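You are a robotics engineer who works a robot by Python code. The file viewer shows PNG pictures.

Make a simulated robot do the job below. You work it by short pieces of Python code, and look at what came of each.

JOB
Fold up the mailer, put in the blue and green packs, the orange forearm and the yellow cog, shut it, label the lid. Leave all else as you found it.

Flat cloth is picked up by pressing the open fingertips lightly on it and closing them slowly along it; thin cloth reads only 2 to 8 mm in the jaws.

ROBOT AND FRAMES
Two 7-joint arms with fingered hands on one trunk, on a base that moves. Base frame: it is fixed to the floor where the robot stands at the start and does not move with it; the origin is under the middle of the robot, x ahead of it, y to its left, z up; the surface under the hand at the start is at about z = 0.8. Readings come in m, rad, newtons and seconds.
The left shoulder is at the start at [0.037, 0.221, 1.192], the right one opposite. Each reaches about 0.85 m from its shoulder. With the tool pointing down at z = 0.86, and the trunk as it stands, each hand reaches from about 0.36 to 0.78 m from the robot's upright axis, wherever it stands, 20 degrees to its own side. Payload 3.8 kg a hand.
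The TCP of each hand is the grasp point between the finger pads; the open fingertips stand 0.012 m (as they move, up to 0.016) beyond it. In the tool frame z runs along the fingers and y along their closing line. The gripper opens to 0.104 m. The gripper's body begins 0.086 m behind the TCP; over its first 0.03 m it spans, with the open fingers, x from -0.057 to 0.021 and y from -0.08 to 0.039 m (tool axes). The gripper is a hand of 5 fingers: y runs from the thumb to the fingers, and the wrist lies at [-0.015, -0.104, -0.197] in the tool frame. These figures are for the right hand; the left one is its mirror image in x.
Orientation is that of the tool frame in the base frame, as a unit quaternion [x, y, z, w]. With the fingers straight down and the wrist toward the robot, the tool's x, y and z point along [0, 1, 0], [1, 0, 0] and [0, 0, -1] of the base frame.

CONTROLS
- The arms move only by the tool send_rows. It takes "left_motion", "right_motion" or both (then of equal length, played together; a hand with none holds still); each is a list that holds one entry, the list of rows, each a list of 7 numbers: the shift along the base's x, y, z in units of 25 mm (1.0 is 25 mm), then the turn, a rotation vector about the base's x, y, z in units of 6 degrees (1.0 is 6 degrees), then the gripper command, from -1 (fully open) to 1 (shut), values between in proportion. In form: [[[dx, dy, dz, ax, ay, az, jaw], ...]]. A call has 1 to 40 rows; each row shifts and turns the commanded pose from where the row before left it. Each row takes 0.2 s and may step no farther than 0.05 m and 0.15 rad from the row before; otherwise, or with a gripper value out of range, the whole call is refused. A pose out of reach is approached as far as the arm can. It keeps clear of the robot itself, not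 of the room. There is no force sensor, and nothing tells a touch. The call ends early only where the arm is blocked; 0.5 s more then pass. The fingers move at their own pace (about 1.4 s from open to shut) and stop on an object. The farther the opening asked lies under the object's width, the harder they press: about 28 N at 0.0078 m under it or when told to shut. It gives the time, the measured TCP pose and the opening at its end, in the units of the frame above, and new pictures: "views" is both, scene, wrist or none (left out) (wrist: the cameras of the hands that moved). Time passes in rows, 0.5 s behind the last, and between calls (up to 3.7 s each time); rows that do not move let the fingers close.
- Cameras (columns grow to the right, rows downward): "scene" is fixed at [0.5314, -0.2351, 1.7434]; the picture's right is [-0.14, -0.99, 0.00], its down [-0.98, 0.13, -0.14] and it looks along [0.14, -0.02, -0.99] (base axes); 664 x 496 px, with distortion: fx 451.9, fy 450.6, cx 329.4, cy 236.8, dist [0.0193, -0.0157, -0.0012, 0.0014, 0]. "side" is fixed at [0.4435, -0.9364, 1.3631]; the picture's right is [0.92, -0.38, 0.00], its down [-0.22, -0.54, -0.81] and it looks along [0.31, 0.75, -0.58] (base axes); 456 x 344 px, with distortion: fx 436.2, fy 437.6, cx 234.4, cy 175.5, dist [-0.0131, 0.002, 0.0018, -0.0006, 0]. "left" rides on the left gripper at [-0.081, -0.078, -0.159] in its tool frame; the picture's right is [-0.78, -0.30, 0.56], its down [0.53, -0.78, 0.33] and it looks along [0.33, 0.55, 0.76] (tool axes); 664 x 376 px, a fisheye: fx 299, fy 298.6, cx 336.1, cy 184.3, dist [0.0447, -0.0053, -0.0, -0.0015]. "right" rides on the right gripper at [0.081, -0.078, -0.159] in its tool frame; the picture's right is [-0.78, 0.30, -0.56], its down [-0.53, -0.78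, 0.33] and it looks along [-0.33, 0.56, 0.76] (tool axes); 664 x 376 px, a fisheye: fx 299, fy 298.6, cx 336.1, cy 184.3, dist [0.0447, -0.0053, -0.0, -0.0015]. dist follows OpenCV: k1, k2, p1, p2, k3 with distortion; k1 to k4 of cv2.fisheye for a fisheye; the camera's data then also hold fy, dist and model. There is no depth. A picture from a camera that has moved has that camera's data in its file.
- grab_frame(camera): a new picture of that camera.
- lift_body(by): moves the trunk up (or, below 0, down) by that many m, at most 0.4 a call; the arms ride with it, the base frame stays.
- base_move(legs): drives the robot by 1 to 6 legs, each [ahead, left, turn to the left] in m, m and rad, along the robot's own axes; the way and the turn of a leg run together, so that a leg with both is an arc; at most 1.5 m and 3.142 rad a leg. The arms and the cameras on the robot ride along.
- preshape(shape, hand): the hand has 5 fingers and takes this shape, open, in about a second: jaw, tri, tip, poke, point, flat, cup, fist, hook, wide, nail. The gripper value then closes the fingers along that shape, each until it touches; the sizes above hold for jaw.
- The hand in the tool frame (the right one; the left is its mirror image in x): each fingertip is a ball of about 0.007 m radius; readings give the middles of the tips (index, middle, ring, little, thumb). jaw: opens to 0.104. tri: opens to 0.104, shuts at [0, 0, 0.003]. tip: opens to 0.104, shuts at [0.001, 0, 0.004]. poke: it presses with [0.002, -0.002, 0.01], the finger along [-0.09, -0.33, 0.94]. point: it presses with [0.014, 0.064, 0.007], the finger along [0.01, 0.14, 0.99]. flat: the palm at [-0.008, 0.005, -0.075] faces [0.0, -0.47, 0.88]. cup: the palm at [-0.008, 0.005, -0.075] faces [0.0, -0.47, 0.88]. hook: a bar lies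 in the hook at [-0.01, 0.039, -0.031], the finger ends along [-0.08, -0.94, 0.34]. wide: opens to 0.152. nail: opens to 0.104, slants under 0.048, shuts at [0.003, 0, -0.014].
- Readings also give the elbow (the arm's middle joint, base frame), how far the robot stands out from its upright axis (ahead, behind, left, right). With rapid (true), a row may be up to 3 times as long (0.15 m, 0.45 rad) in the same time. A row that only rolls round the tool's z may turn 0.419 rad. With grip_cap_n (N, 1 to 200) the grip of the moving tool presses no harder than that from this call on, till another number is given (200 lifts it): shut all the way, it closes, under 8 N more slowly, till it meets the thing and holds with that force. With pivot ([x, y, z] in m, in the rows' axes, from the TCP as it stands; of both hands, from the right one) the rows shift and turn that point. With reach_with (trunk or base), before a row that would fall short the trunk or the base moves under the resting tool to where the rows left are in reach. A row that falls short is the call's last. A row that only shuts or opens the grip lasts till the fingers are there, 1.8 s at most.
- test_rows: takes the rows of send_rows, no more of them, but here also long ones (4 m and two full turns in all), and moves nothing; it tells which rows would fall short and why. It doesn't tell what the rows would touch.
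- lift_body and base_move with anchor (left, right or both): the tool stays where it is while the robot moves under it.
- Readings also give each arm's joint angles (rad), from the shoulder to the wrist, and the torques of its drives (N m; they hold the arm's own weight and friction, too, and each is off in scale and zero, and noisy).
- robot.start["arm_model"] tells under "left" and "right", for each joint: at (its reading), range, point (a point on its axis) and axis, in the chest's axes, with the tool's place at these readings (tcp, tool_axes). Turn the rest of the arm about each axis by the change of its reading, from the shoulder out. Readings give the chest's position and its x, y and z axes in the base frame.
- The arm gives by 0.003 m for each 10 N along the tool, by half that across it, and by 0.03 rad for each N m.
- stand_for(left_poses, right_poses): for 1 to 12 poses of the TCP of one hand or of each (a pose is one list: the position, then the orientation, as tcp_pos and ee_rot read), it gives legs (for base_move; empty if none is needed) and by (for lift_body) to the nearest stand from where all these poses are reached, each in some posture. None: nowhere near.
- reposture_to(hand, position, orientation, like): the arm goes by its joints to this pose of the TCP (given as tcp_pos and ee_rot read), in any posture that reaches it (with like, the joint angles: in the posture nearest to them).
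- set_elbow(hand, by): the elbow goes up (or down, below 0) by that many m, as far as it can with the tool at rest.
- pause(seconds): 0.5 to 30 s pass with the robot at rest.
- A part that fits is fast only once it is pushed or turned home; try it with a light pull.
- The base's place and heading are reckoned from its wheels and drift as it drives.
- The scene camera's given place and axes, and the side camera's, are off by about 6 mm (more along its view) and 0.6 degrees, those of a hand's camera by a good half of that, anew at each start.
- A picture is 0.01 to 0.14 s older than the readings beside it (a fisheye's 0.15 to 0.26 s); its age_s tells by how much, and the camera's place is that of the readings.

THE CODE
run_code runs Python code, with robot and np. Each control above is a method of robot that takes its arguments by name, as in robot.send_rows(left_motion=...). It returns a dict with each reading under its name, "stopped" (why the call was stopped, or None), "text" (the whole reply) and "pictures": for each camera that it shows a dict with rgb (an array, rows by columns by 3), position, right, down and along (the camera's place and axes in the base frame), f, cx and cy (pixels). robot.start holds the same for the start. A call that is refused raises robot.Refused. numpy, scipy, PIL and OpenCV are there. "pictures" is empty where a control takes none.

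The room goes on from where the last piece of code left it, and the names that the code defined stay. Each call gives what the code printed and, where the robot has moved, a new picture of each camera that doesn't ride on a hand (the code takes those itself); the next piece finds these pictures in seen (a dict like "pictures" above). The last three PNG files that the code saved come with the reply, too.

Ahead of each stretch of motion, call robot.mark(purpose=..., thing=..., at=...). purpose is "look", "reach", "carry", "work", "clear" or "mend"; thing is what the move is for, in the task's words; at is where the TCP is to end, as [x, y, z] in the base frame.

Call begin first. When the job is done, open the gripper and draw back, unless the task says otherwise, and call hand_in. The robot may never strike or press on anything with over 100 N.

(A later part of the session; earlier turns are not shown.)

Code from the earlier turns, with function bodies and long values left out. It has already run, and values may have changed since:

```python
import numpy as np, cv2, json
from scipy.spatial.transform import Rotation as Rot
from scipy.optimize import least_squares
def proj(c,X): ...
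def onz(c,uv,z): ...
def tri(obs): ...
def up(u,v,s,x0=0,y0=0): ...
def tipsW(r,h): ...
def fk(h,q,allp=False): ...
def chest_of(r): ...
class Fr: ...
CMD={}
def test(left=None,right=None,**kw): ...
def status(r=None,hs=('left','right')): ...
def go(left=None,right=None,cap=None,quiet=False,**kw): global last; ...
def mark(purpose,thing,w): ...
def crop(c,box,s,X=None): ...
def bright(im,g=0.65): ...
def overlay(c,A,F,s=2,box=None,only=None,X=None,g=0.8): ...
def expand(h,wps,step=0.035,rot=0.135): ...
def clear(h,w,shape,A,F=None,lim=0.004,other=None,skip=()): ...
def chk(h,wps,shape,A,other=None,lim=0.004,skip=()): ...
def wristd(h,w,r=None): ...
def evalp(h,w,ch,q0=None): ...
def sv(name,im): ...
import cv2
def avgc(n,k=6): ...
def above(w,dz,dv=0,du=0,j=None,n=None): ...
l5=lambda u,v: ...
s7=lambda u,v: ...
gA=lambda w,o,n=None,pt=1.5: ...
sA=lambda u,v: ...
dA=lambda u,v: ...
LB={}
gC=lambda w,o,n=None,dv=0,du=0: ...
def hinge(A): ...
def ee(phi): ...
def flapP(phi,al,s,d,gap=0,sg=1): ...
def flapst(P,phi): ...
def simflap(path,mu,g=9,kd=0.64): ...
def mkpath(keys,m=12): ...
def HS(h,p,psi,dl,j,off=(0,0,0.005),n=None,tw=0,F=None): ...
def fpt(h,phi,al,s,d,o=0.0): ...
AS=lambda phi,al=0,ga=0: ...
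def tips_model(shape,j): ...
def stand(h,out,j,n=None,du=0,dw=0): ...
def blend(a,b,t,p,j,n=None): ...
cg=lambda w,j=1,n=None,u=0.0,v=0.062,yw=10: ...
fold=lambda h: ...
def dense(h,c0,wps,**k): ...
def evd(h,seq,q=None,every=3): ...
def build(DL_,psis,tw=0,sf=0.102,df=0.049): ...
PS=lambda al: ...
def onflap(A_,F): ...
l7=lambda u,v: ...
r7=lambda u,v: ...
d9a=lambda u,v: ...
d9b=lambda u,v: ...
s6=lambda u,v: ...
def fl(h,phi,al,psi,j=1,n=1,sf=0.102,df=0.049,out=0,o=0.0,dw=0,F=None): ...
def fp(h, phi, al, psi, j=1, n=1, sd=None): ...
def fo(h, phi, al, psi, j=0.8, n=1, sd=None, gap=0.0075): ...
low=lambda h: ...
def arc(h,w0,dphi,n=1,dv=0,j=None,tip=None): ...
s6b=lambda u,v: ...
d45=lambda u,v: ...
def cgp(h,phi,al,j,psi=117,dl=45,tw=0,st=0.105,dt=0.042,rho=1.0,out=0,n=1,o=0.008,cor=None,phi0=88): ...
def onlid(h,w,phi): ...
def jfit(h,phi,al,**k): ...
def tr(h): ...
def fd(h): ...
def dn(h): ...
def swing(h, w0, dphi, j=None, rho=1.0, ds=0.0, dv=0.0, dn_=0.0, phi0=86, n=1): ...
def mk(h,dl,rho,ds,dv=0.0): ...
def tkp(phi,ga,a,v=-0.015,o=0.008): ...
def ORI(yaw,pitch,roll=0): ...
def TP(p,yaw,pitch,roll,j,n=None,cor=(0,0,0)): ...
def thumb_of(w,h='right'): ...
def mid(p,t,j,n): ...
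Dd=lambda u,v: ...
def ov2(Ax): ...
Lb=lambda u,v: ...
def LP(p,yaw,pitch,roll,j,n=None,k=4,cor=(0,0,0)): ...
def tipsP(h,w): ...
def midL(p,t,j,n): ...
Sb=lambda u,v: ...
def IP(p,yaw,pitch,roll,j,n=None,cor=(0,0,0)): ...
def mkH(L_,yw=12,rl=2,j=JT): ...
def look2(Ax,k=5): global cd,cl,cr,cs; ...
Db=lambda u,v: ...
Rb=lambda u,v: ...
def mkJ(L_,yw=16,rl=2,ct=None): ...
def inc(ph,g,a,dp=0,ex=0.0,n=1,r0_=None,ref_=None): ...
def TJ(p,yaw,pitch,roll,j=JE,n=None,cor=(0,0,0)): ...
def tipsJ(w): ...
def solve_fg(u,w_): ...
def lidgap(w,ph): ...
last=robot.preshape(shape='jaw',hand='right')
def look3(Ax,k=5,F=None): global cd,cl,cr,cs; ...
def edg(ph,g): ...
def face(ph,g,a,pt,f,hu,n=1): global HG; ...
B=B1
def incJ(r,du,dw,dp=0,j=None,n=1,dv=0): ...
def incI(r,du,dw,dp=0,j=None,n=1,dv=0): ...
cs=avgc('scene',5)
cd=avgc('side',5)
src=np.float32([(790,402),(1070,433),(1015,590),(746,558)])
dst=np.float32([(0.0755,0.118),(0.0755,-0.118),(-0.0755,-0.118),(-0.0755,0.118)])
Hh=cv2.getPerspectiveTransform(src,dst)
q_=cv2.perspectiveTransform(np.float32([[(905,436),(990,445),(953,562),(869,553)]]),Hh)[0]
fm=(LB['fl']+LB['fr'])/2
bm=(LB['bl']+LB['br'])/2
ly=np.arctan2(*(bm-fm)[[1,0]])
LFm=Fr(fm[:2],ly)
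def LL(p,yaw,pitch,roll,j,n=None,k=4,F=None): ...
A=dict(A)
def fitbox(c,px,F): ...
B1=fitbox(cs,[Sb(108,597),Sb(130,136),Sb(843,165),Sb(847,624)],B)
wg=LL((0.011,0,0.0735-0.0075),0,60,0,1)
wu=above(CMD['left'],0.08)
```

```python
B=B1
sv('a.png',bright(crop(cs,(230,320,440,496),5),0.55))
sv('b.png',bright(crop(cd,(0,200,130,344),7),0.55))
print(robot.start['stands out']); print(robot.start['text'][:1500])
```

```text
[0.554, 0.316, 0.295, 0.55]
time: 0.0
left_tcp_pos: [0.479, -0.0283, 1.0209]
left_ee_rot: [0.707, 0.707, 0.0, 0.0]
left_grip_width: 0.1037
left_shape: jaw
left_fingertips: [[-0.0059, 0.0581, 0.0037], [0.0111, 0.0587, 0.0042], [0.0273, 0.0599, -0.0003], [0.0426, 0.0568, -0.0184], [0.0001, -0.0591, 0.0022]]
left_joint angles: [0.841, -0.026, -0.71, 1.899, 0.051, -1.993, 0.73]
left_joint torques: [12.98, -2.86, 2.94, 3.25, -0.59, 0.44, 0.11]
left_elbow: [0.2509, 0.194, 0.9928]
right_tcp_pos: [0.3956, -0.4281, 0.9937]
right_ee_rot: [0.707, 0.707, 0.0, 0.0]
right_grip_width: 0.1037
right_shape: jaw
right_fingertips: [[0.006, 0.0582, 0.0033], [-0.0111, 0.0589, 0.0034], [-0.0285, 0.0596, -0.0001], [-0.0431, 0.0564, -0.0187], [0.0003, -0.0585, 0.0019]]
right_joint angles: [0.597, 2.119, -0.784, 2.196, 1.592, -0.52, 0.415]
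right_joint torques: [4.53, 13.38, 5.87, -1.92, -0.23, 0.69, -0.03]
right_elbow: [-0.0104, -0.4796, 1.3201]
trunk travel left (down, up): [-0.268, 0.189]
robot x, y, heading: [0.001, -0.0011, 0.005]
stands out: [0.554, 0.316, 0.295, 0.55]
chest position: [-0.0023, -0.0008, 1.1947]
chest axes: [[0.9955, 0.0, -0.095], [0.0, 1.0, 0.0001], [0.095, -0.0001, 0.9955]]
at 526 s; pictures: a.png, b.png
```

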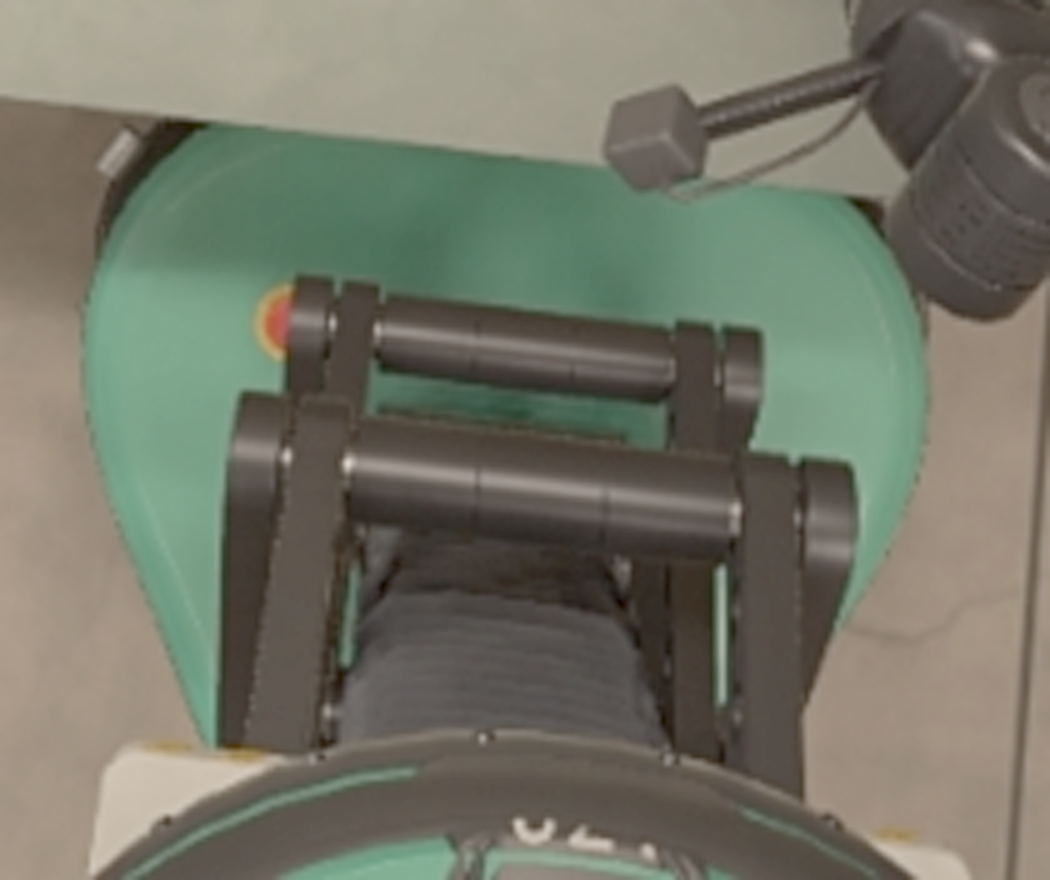

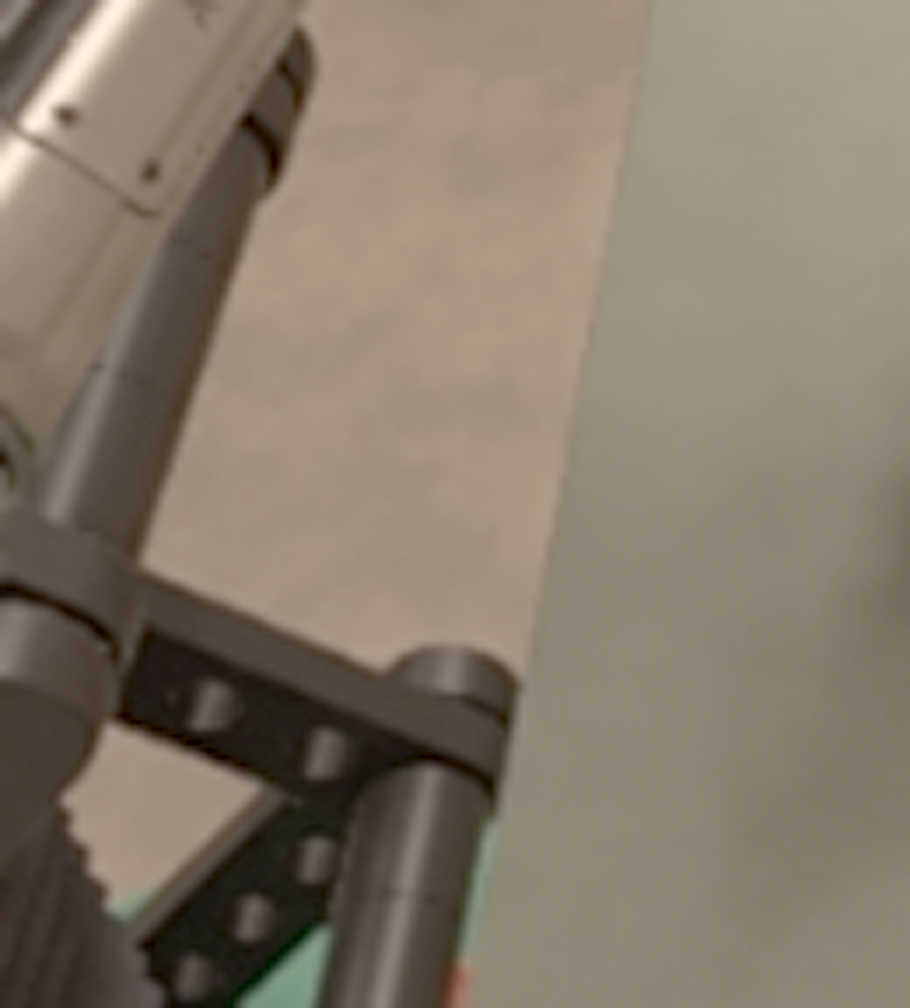

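```python
for a,b in (((255,450),(285,80)),((830,505),(35,680)),((312,315),(450,700))):
    X,r=tri([(cs,up(*a,5,230,320)),(cd,up(*b,7,0,200))]); print(X.round(3),B.b(X).round(3),r)
e=onz(cs,np.array([up(0,97,5,230,320),up(880,200,5,230,320)]),0.799); print(e.round(3),B.b(e).round(3))
cp,cR=chest_of(last)
def evd2(h,seq,dz,q=None,every=2):
    ch=(cp+np.array([0,0,dz]),cR); q=q if q is not None else last[h+'_joint angles']
    for i,w in enumerate(seq):
        e=evalp(h,w,ch,q); dq=np.abs(e[3]-q).max(); q=e[3]
        if i%every==0 or i==len(seq)-1 or e[0]>0.002: print(i,f'{e[0]*1000:.0f} m{e[1]:.2f} j{e[2]} dq{dq:.2f}',np.round(q,2),np.round(e[4],2))
    return q
wpl=LP((-0.046,-0.0215,0.077+0.026),0,72,0,1)
wps=[above(CMD['left'],0.08),LL((-0.05,0,0.09),0,60,0,0.3),wg,LL((-0.03,0,0.14),0,66,0,1),above(wpl,0.05),wpl]
seq=expand('left',wps)
for dz in (-0.12,):
    print(dz); evd2('left',seq,dz)
```

```text
[ 0.326 -0.104  0.754] [-0.32   0.207 -0.045] [array([-0.3, -3.8]), array([-3.8,  0.2])]
[ 0.269 -0.338  0.769] [-0.335 -0.032 -0.03 ] [array([-0.1, -0.6]), array([-0.7,  0.1])]
[ 0.321 -0.106  0.468] [-0.324  0.204 -0.331] [array([0.1, 0.7]), array([ 0.8, -0.1])]
[[ 0.479 -0.023  0.799]
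 [ 0.39  -0.373  0.799]] [[-0.182  0.314  0.   ]
 [-0.21  -0.046  0.   ]]
-0.12
0 0 m0.56 j6 dq0.32 [ 1.88  0.34 -1.87  1.27 -0.91  0.82  2.44] [-0.11  0.36  0.33]
2 0 m0.44 j6 dq0.11 [ 1.78  0.36 -1.56  1.24 -1.16  1.03  2.56] [-0.11  0.37  0.31]
4 0 m0.33 j6 dq0.12 [ 1.63  0.58 -1.41  1.43 -1.38  0.91  2.68] [-0.13  0.43  0.28]
6 0 m0.25 j6 dq0.11 [ 1.42  0.74 -1.19  1.54 -1.6   0.81  2.75] [-0.16  0.47  0.23]
8 0 m0.21 j6 dq0.12 [ 1.19  0.83 -0.97  1.59 -1.76  0.68  2.79] [-0.19  0.5   0.2 ]
10 0 m0.19 j6 dq0.13 [ 0.95  0.85 -0.72  1.58 -1.89  0.55  2.81] [-0.21  0.51  0.16]
12 0 m0.25 j6 dq0.15 [ 0.74  0.75 -0.43  1.51 -2.01  0.44  2.75] [-0.23  0.49  0.12]
14 0 m0.42 j6 dq0.10 [ 0.65  0.6  -0.2   1.39 -2.    0.33  2.58] [-0.23  0.46  0.09]
16 0 m1.08 j1 dq1.17 [ 0.72  0.67 -0.35  1.2  -0.74  0.01  1.49] [-0.23  0.48  0.1 ]
18 0 m0.65 j3 dq0.30 [ 0.97  0.49 -0.44  0.68 -0.05  0.26  0.7 ] [-0.17  0.42  0.13]
20 0 m0.99 j3 dq0.15 [ 0.82  0.61 -0.4   1.03  0.24  0.13  0.48] [-0.2   0.46  0.11]
22 0 m0.97 j1 dq0.18 [ 0.63  0.56 -0.19  1.33  0.23 -0.01  0.37] [-0.23  0.45  0.08]
24 0 m0.79 j1 dq0.13 [ 0.45  0.39 -0.05  1.61  0.07 -0.14  0.32] [-0.27  0.41  0.03]
26 0 m0.65 j1 dq0.15 [ 0.32  0.25 -0.05  1.83 -0.23 -0.23  0.46] [-0.3   0.38  0.01]
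28 0 m0.52 j3 dq0.18 [ 0.21  0.15 -0.13  1.99 -0.56 -0.32  0.66] [-0.33  0.35 -0.01]
30 0 m0.41 j3 dq0.27 [ 0.19  0.3  -0.39  2.11 -0.98 -0.57  1.11] [-0.34  0.38 -0.  ]
32 0 m0.34 j3 dq0.12 [ 0.3   0.43 -0.71  2.17 -1.11 -0.9   1.25] [-0.31  0.41  0.01]
34 0 m0.34 j3 dq0.09 [ 0.32  0.33 -0.9   2.18 -1.25 -1.05  1.21] [-0.31  0.38  0.01]
36 0 m0.39 j3 dq0.08 [ 0.32  0.19 -1.06  2.13 -1.4  -1.17  1.17] [-0.32  0.34 -0.  ]
38 0 m0.44 j1 dq0.08 [ 0.32  0.04 -1.21  2.02 -1.54 -1.27  1.15] [-0.33  0.29 -0.  ]
40 0 m0.49 j1 dq0.08 [ 0.3   0.09 -1.24  1.93 -1.6  -1.3   1.3 ] [-0.33  0.31 -0.01]
at 526 s; pictures: none, as the robot has not moved
```

```python
DZ=0.10
def LT(p,yaw,pitch,roll,j,n=None): return LL(p,yaw,pitch,roll,j,n=n,k=None)
def RT(p,yaw,pitch,roll,j,n=None): return dict(p=B.w(np.array(p,float)),R=ORI(yaw,pitch,roll),j=j,n=n,off=np.zeros(3))
wpre=LT((-0.045,0,0.078),0,60,0,0.3); wg=LT((0.012,0,0.0755),0,60,0,0.3)
c0=CMD['left']
l1=[above(c0,0.035,du=0.004,n=2), blend(c0,wpre,0.12,(0.115,0.05,0.145),0.1,n=2), above(wpre,DZ)]
r0=CMD['right']
r1=[above(r0,0.03,n=2), RT((0.03,-0.135,0.135),68,8,0,0.2,n=10)]
test(left=l1,right=r1)
wpl=LP((-0.046,-0.0215,0.077+0.026),0,72,0,1)
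test(left=l1+[above(wg,DZ)])
chk('left',l1,'tri',A,lim=0.008); chk('right',r1,'jaw',A,lim=0.004)
sl=expand('left',l1); sr=expand('right',r1)
for i in range(len(sl)):
    c=clear('left',sl[i],'tri',A,other=(sr[min(i,len(sr)-1)],'jaw'),lim=0)
    if c: print(i,c)
wr=RT((0.03,-0.0215,0.091),68,8,0,0.2)
print('place',clear('left',wpl,'tri',A,other=(wr,'jaw'),lim=0.006))
evd('right',expand('right',r1+[wr]))
```

```text
17 rows: every row is in reach
left fingertips at the last pose, as now bent (base frame): [[1.002, -0.015, 1.0], [1.007, 0.002, 1.0], [0.944, 0.037, 0.998], [0.942, 0.051, 1.0], [0.975, 0.002, 0.947]]
right fingertips at the last pose, as now bent (base frame): [[0.634, -0.451, 0.936], [0.652, -0.454, 0.938], [0.661, -0.472, 0.94], [0.67, -0.484, 0.954], [0.583, -0.545, 0.922]]
19 rows: every row is in reach
left fingertips at the last pose, as now bent (base frame): [[1.057, -0.031, 0.997], [1.062, -0.014, 0.998], [0.999, 0.021, 0.995], [0.997, 0.035, 0.997], [1.029, -0.014, 0.945]]
place []
0 0 m0.20 j3 dq0.00 [ 0.62  0.78 -0.99  2.31  0.24 -1.34  1.04] [-0.32 -0.32  0.21]
3 0 m0.22 j3 dq0.14 [ 0.67  0.94 -0.9   2.3   0.54 -1.12  0.78] [-0.33 -0.36  0.25]
6 0 m0.37 j3 dq0.23 [ 0.74  1.08 -0.86  2.14  1.05 -0.86  0.2 ] [-0.34 -0.38  0.29]
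9 0 m0.62 j3 dq0.22 [ 0.75  1.04 -0.74  1.89  1.54 -0.98 -0.5 ] [-0.34 -0.38  0.28]
12 0 m0.80 j3 dq0.06 [ 0.8   0.91 -0.72  1.71  1.64 -1.15 -0.8 ] [-0.31 -0.36  0.27]
15 0 m0.78 j3 dq0.07 [ 0.82  0.75 -0.85  1.73  1.45 -1.05 -0.64] [-0.28 -0.32  0.24]
at 526 s; pictures: scene, side
```

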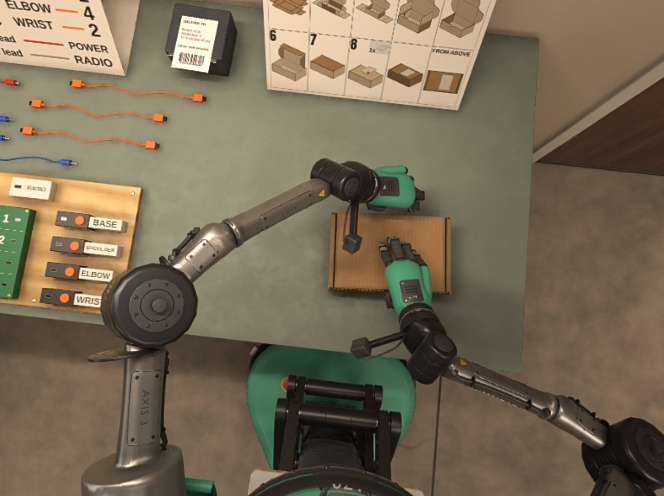

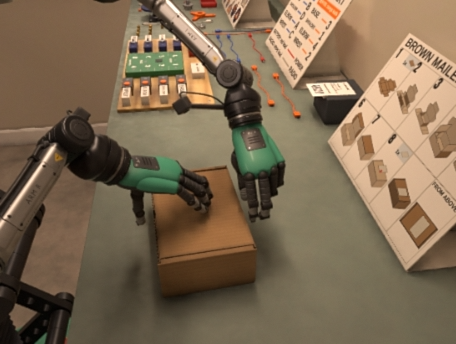

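```python
mark('clear','mailer lid',sr[3])
go(left=[dict(s,n=1) for s in sl[:4]],right=[dict(s,n=1) for s in sr[:4]])
look3(A)
```

```text
t 527.3 4 rows
left tri tcp [0.115  0.049  0.1467] ypr [-74.9   9.2   5.8] err mm [-0.  -1.   1.7] deg [-0.   0.1 -0.2] w 0.0459
   idx [0.1139 0.0176 0.1469] mid [0.131  0.0221 0.1484] thumb [0.1078 0.0783 0.1391] | tool idx [-0.0091, 0.0298, 0.0037] th [-0.0001, -0.031, 0.0027]
   q [1.981, 0.461, -2.222, 1.484, -0.625, 0.38, 2.25] tau [16.34, 0.91, 7.14, -4.39, 0.17, -0.76, 0.11] elbow [-0.13  0.4   0.46]
right jaw tcp [-0.0294 -0.0253  0.1127] ypr [19.9  8.4  3.3] err mm [-2.  -1.9 -1.9] deg [0.4 0.5 0.2] w 0.078
   idx [ 0.0105 -0.0046  0.1153] mid [ 0.0175 -0.0204  0.1142] thumb [-0.068  -0.0386  0.102 ] | tool idx [0.006, 0.0444, 0.0043] th [0.0, -0.0419, 0.0046]
   q [0.862, 1.018, -1.098, 2.311, 0.569, -1.063, 0.897] tau [9.54, 3.68, 6.0, 2.26, -0.61, 0.53, 0.0] elbow [-0.32 -0.37  0.28]
at 527 s; pictures: scene, side, a.png, b.png, c.png
```

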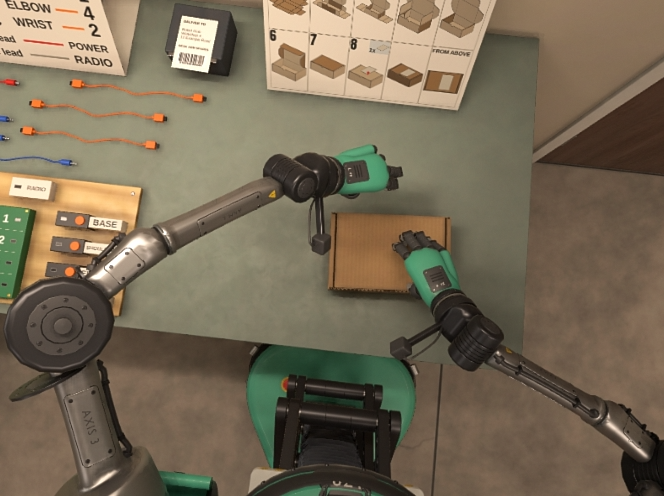

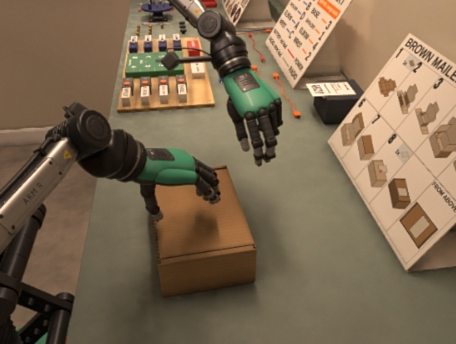

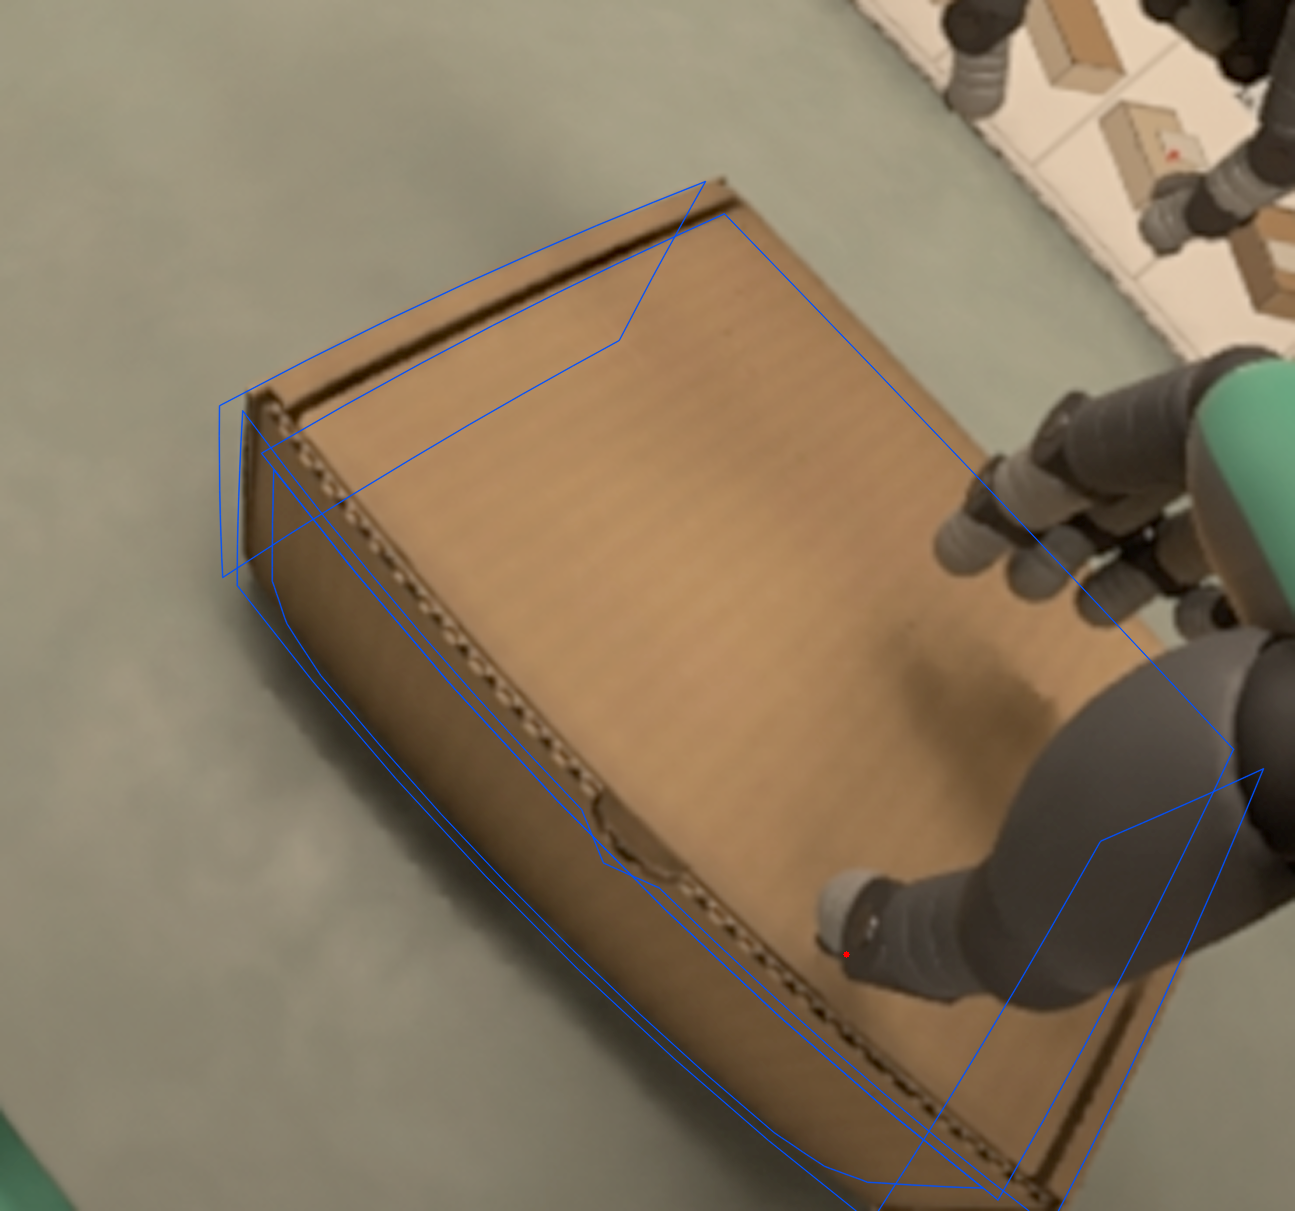

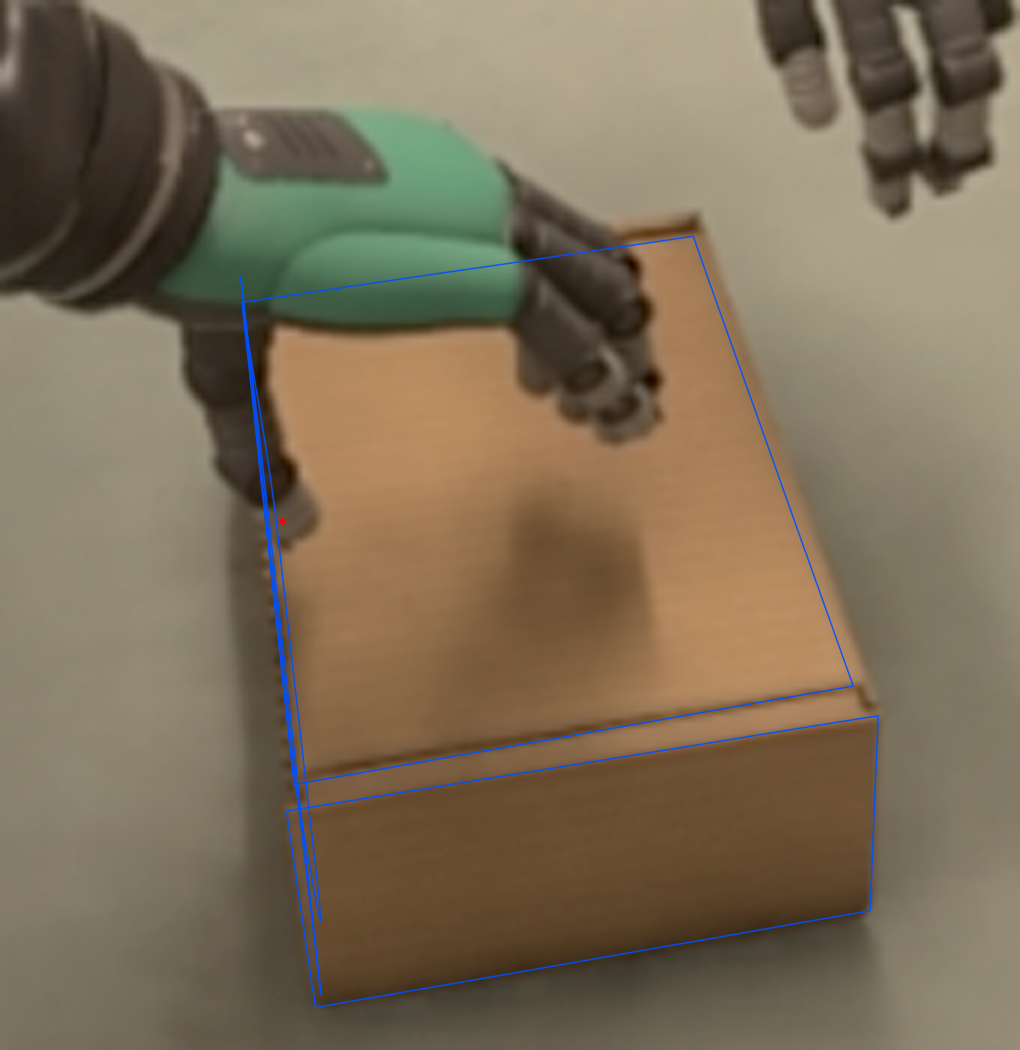

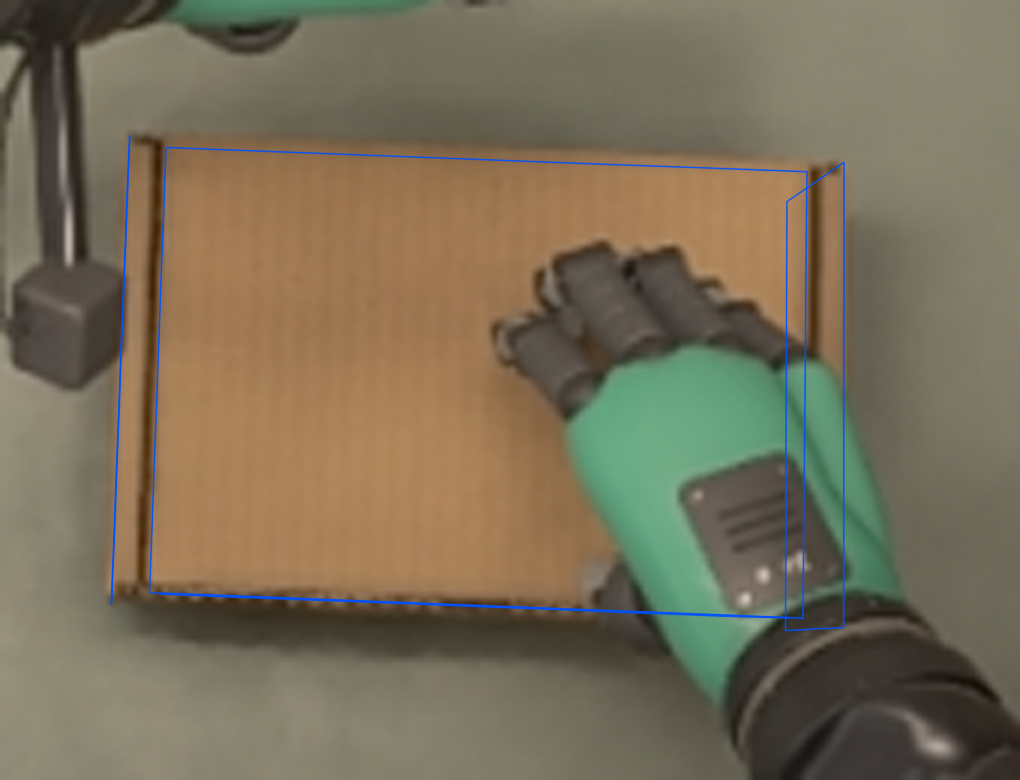

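```python
mark('reach','label',l1[-1])
go(left=[l1[-1]],right=[dict(r1[-1],n=9)])
cl=avgc('left',5); cs=avgc('scene',4); cd=avgc('side',4)
LBP=np.array([LB[k] for k in ('fl','fr','br','bl')])
sv('a.png',bright(crop(cl,(0,0,664,376),2,X=np.r_[LBP,tipsW(last,'left')[[0,1,4]]]),0.8))
print(last['chest position'], last['left_elbow'])
```

```text
t 531.0 13 rows
left tri tcp [0.3154 0.4215 0.1769] ypr [-6.6 60.3  0.1] err mm [-1.6 -1.8 -1.1] deg [ 0.1 -0.3 -0.1] w 0.0359
   idx [0.3302 0.4118 0.1963] mid [0.3322 0.4282 0.1963] thumb [0.306  0.4232 0.1527] | tool idx [-0.0079, 0.0247, 0.0041] th [0.0006, -0.0258, 0.0037]
   q [0.618, 0.405, 0.021, 1.114, -1.119, 0.23, 1.482] tau [14.96, 7.45, 2.27, 5.88, 0.04, -0.2, 0.13] elbow [-0.23  0.42  0.18]
right jaw tcp [ 0.0298 -0.1341  0.1331] ypr [67.9  8.1  0.5] err mm [-0.2  0.9 -1.9] deg [ 0.3  0.5 -0.1] w 0.0422
   idx [ 0.0348 -0.1053  0.1338] mid [ 0.0512 -0.1119  0.1326] thumb [ 0.0194 -0.1599  0.1259] | tool idx [0.0062, 0.0283, 0.0034] th [-0.0002, -0.0286, 0.0032]
   q [1.051, 1.072, -1.028, 1.695, 1.876, -1.035, -0.88] tau [11.7, 5.64, 7.24, 1.45, 0.58, 0.55, -0.02] elbow [-0.31 -0.38  0.32]
[0.172, -0.1906, 1.1977] [0.4477, 0.0871, 0.9761]
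at 531 s; pictures: scene, side, a.png
```

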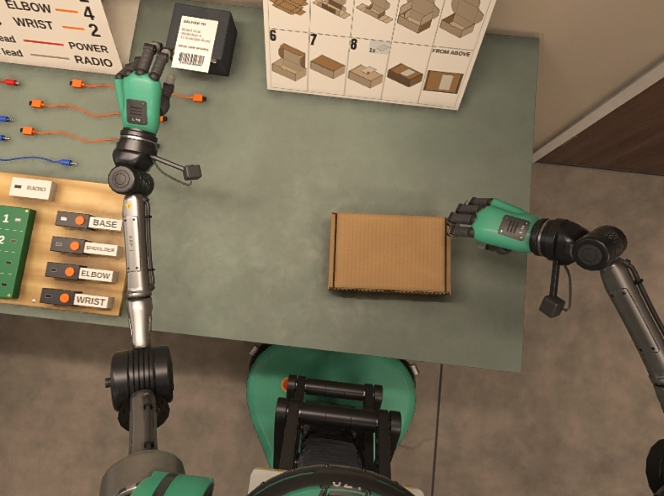

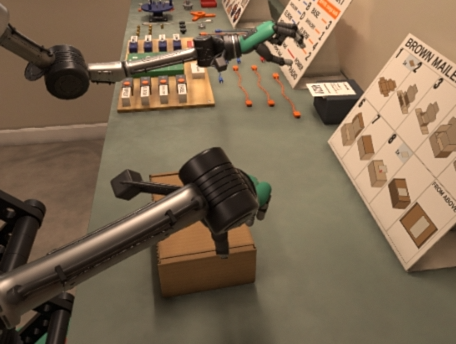

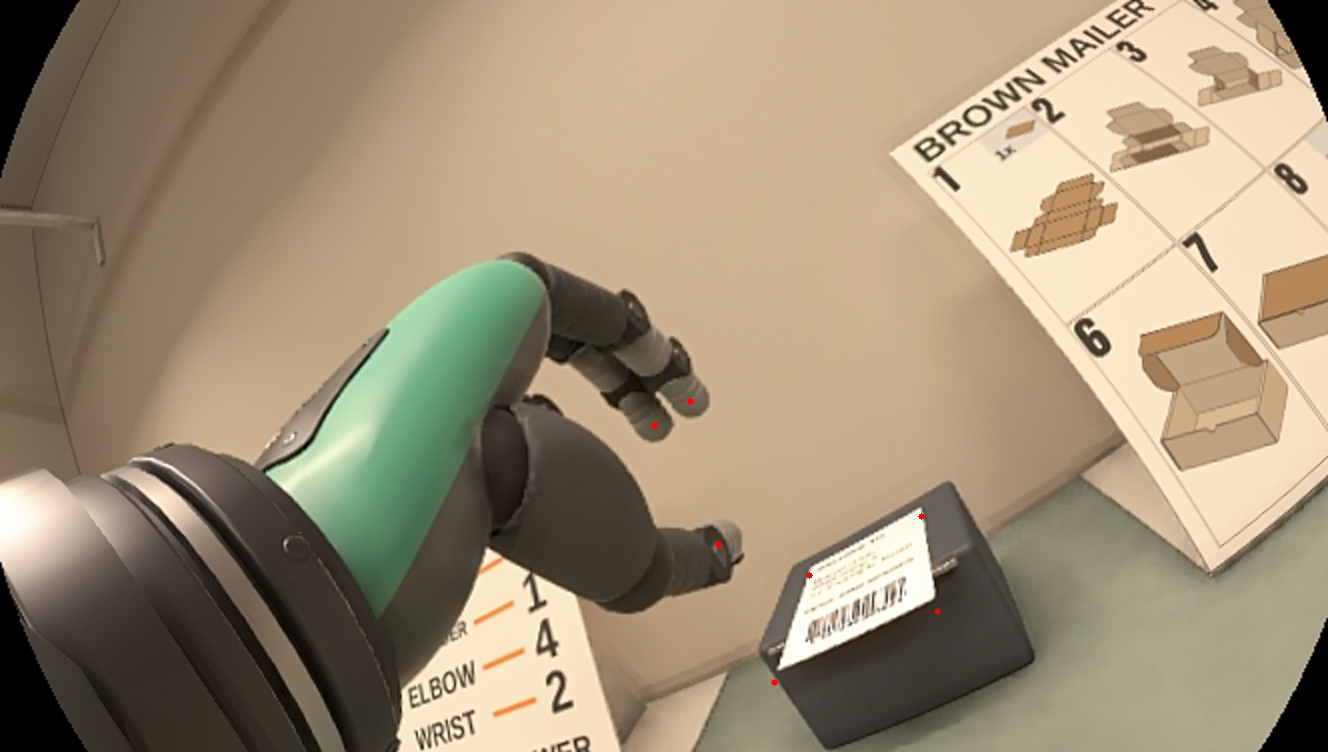

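```python
cl1=cl; last1=last
sv('a.png',bright(crop(cl,(370,225,530,380-4),7,X=LBP),0.8))
e=onz(cs,np.array([(141,188),(122,315)]),0.811); print('board edge',e.round(3))
print('socket right ends',onz(cs,np.array([(125,224),(121,250),(117,276),(113,302)]),0.835).round(3))
q=last['left_joint angles']; ch=chest_of(last)
p,Rm,pts,axs=fk('left',np.array(q),True); print((ch[0]+pts@ch[1].T).round(3))
sv('b.png',bright(crop(cd,(0,0,330,140),4),0.8))
```

```text
board edge [[0.816 0.127 0.811]
 [0.557 0.186 0.811]]
socket right ends [[0.738 0.156 0.835]
 [0.686 0.168 0.835]
 [0.634 0.179 0.835]
 [0.584 0.191 0.835]]
[[ 0.248 -0.053  1.194]
 [ 0.265  0.014  1.194]
 [ 0.313  0.037  1.125]
 [ 0.449  0.086  0.977]
 [ 0.557  0.09   0.96 ]
 [ 0.778  0.077  0.984]
 [ 0.83   0.062  0.991]]
at 531 s; pictures: a.png, b.png
```

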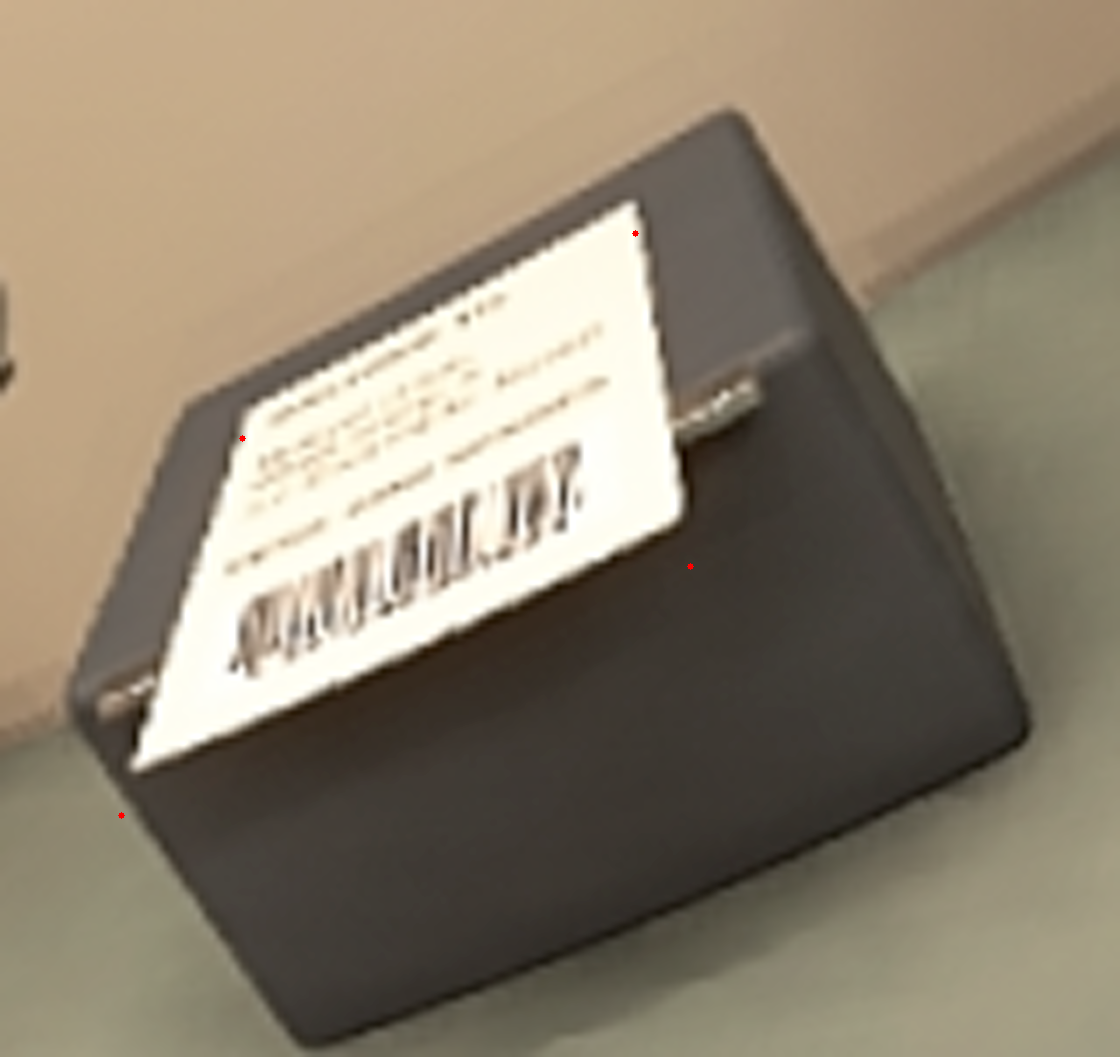

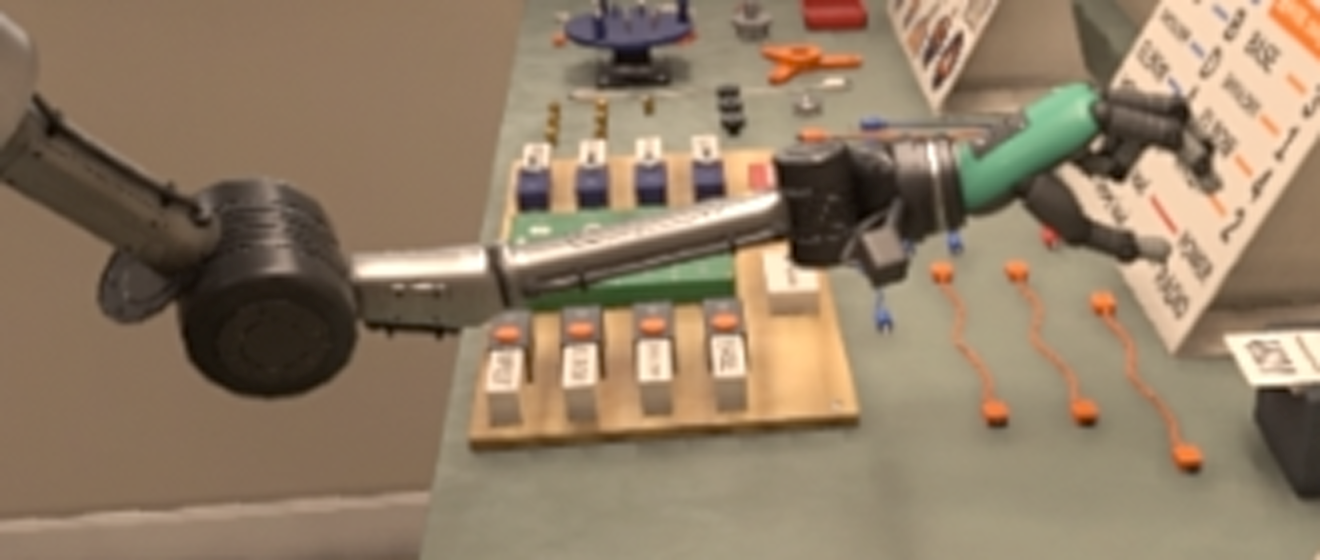

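```python
o1=dict(fl=up(130,771,7,370,225),fr=up(685,520,7,370,225),br=up(636,201,7,370,225),bl=up(247,409,7,370,225))
os_=dict(fl=up(210,672,10,150,0),fr=up(583,731,10,150,0),br=up(684,209,10,150,0),bl=up(320,154,10,150,0))
od=dict(fl=up(190,227,12,290,65),fr=up(277,381,12,290,65),br=up(796,351,12,290,65),bl=up(686,201,12,290,65))
for k in o1:
    X,r=tri([(cl1,o1[k]),(cs,os_[k])]); print(k,LFm.b(X).round(4),r)
mark('reach','label',CMD['left']['p']-[0,0,0.085])
last=robot.lift_body(by=-0.085,anchor='right'); print(last['stopped'],last['time'],last['chest position'],last['chest axes'],last['left_elbow'],last['robot x, y, heading'])
status()
cl=avgc('left',5)
sv('a.png',bright(crop(cl,(0,0,664,376),2,X=np.r_[LBP,tipsW(last,'left')[[0,1,4]]]),0.8))
```

```text
fl [-0.0029  0.0344  0.0804] [array([-1.7,  0.6]), array([ 0.8, -0. ])]
fr [-0.0038 -0.0413  0.08  ] [array([-0.3,  0.1]), array([0.1, 0. ])]
br [ 0.1118 -0.041   0.0801] [array([-0.6,  0.1]), array([0.3, 0.1])]
bl [0.1121 0.0349 0.0805] [array([-0.9,  0.3]), array([0.6, 0.1])]
None 533.0 [0.2007, -0.1975, 1.1101] [[0.9508, -0.2434, -0.1914], [0.248, 0.9688, 0.0001], [0.1854, -0.0476, 0.9815]] [0.4542, 0.1319, 0.8915] [0.1729, -0.1918, -0.251]
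left tri tcp [0.3139 0.4215 0.0941] ypr [-6.4 60.2  0.2] err mm [ -3.1  -1.8 -83.9] deg [ 0.2 -0.2  0.1] w 0.0359
   idx [0.3288 0.4118 0.1135] mid [0.3307 0.4282 0.1135] thumb [0.3044 0.4233 0.0699] | tool idx [-0.0079, 0.0247, 0.0041] th [0.0006, -0.0258, 0.0037]
   q [0.607, 0.602, -0.162, 1.297, -0.503, 0.068, 1.124] tau [13.07, 7.91, 4.94, 4.75, -0.17, 0.39, 0.03] elbow [-0.23  0.46  0.09]
right jaw tcp [ 0.0285 -0.1341  0.1346] ypr [68.   8.   0.3] err mm [-1.5  0.9 -0.4] deg [0.1 0.2 0. ] w 0.0422
   idx [ 0.0334 -0.1053  0.1352] mid [ 0.0498 -0.1119  0.1341] thumb [ 0.0182 -0.16    0.1274] | tool idx [0.0062, 0.0283, 0.0034] th [-0.0002, -0.0286, 0.0032]
   q [1.236, 1.164, -0.913, 1.852, 1.918, -1.164, -0.71] tau [10.38, 4.79, 6.85, 0.52, 0.49, 0.71, -0.07] elbow [-0.3  -0.4   0.25]
at 533 s; pictures: scene, side, a.png
```

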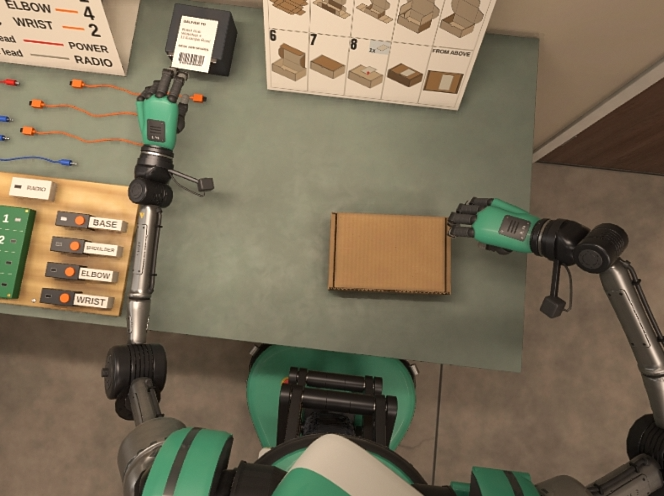

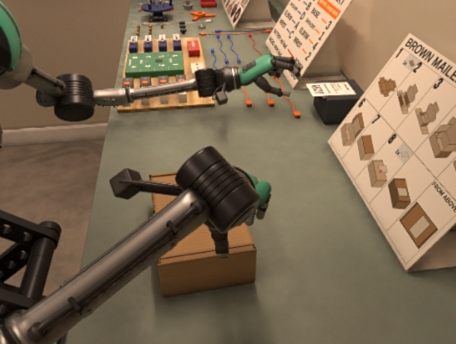

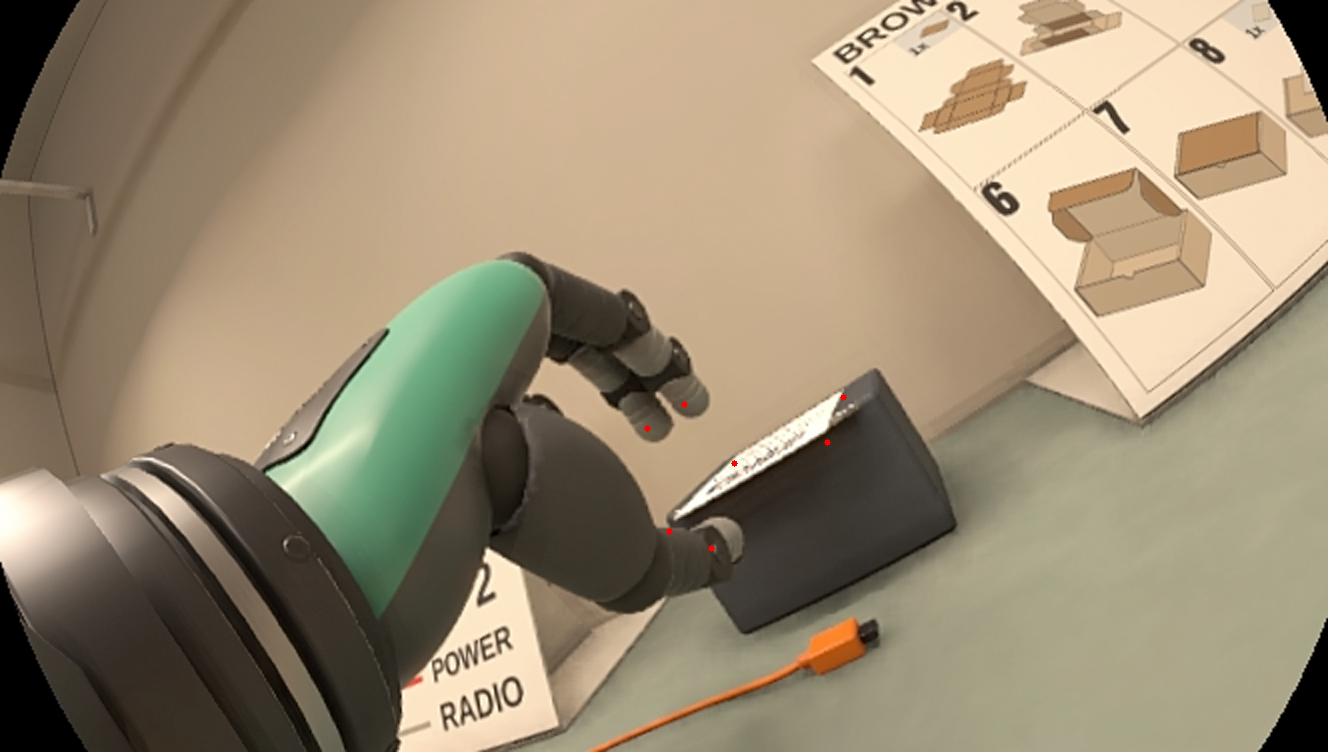

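```python
g=robot.grab_frame(camera='left'); print({k:v for k,v in g.items() if k not in('text','pictures')})
sv('a.png',bright(crop(cl,(310,170,490,330),7),0.7))
cl2=cl
```

```text
{'stopped': None, 'taken': ''}
at 533 s; pictures: a.png
```

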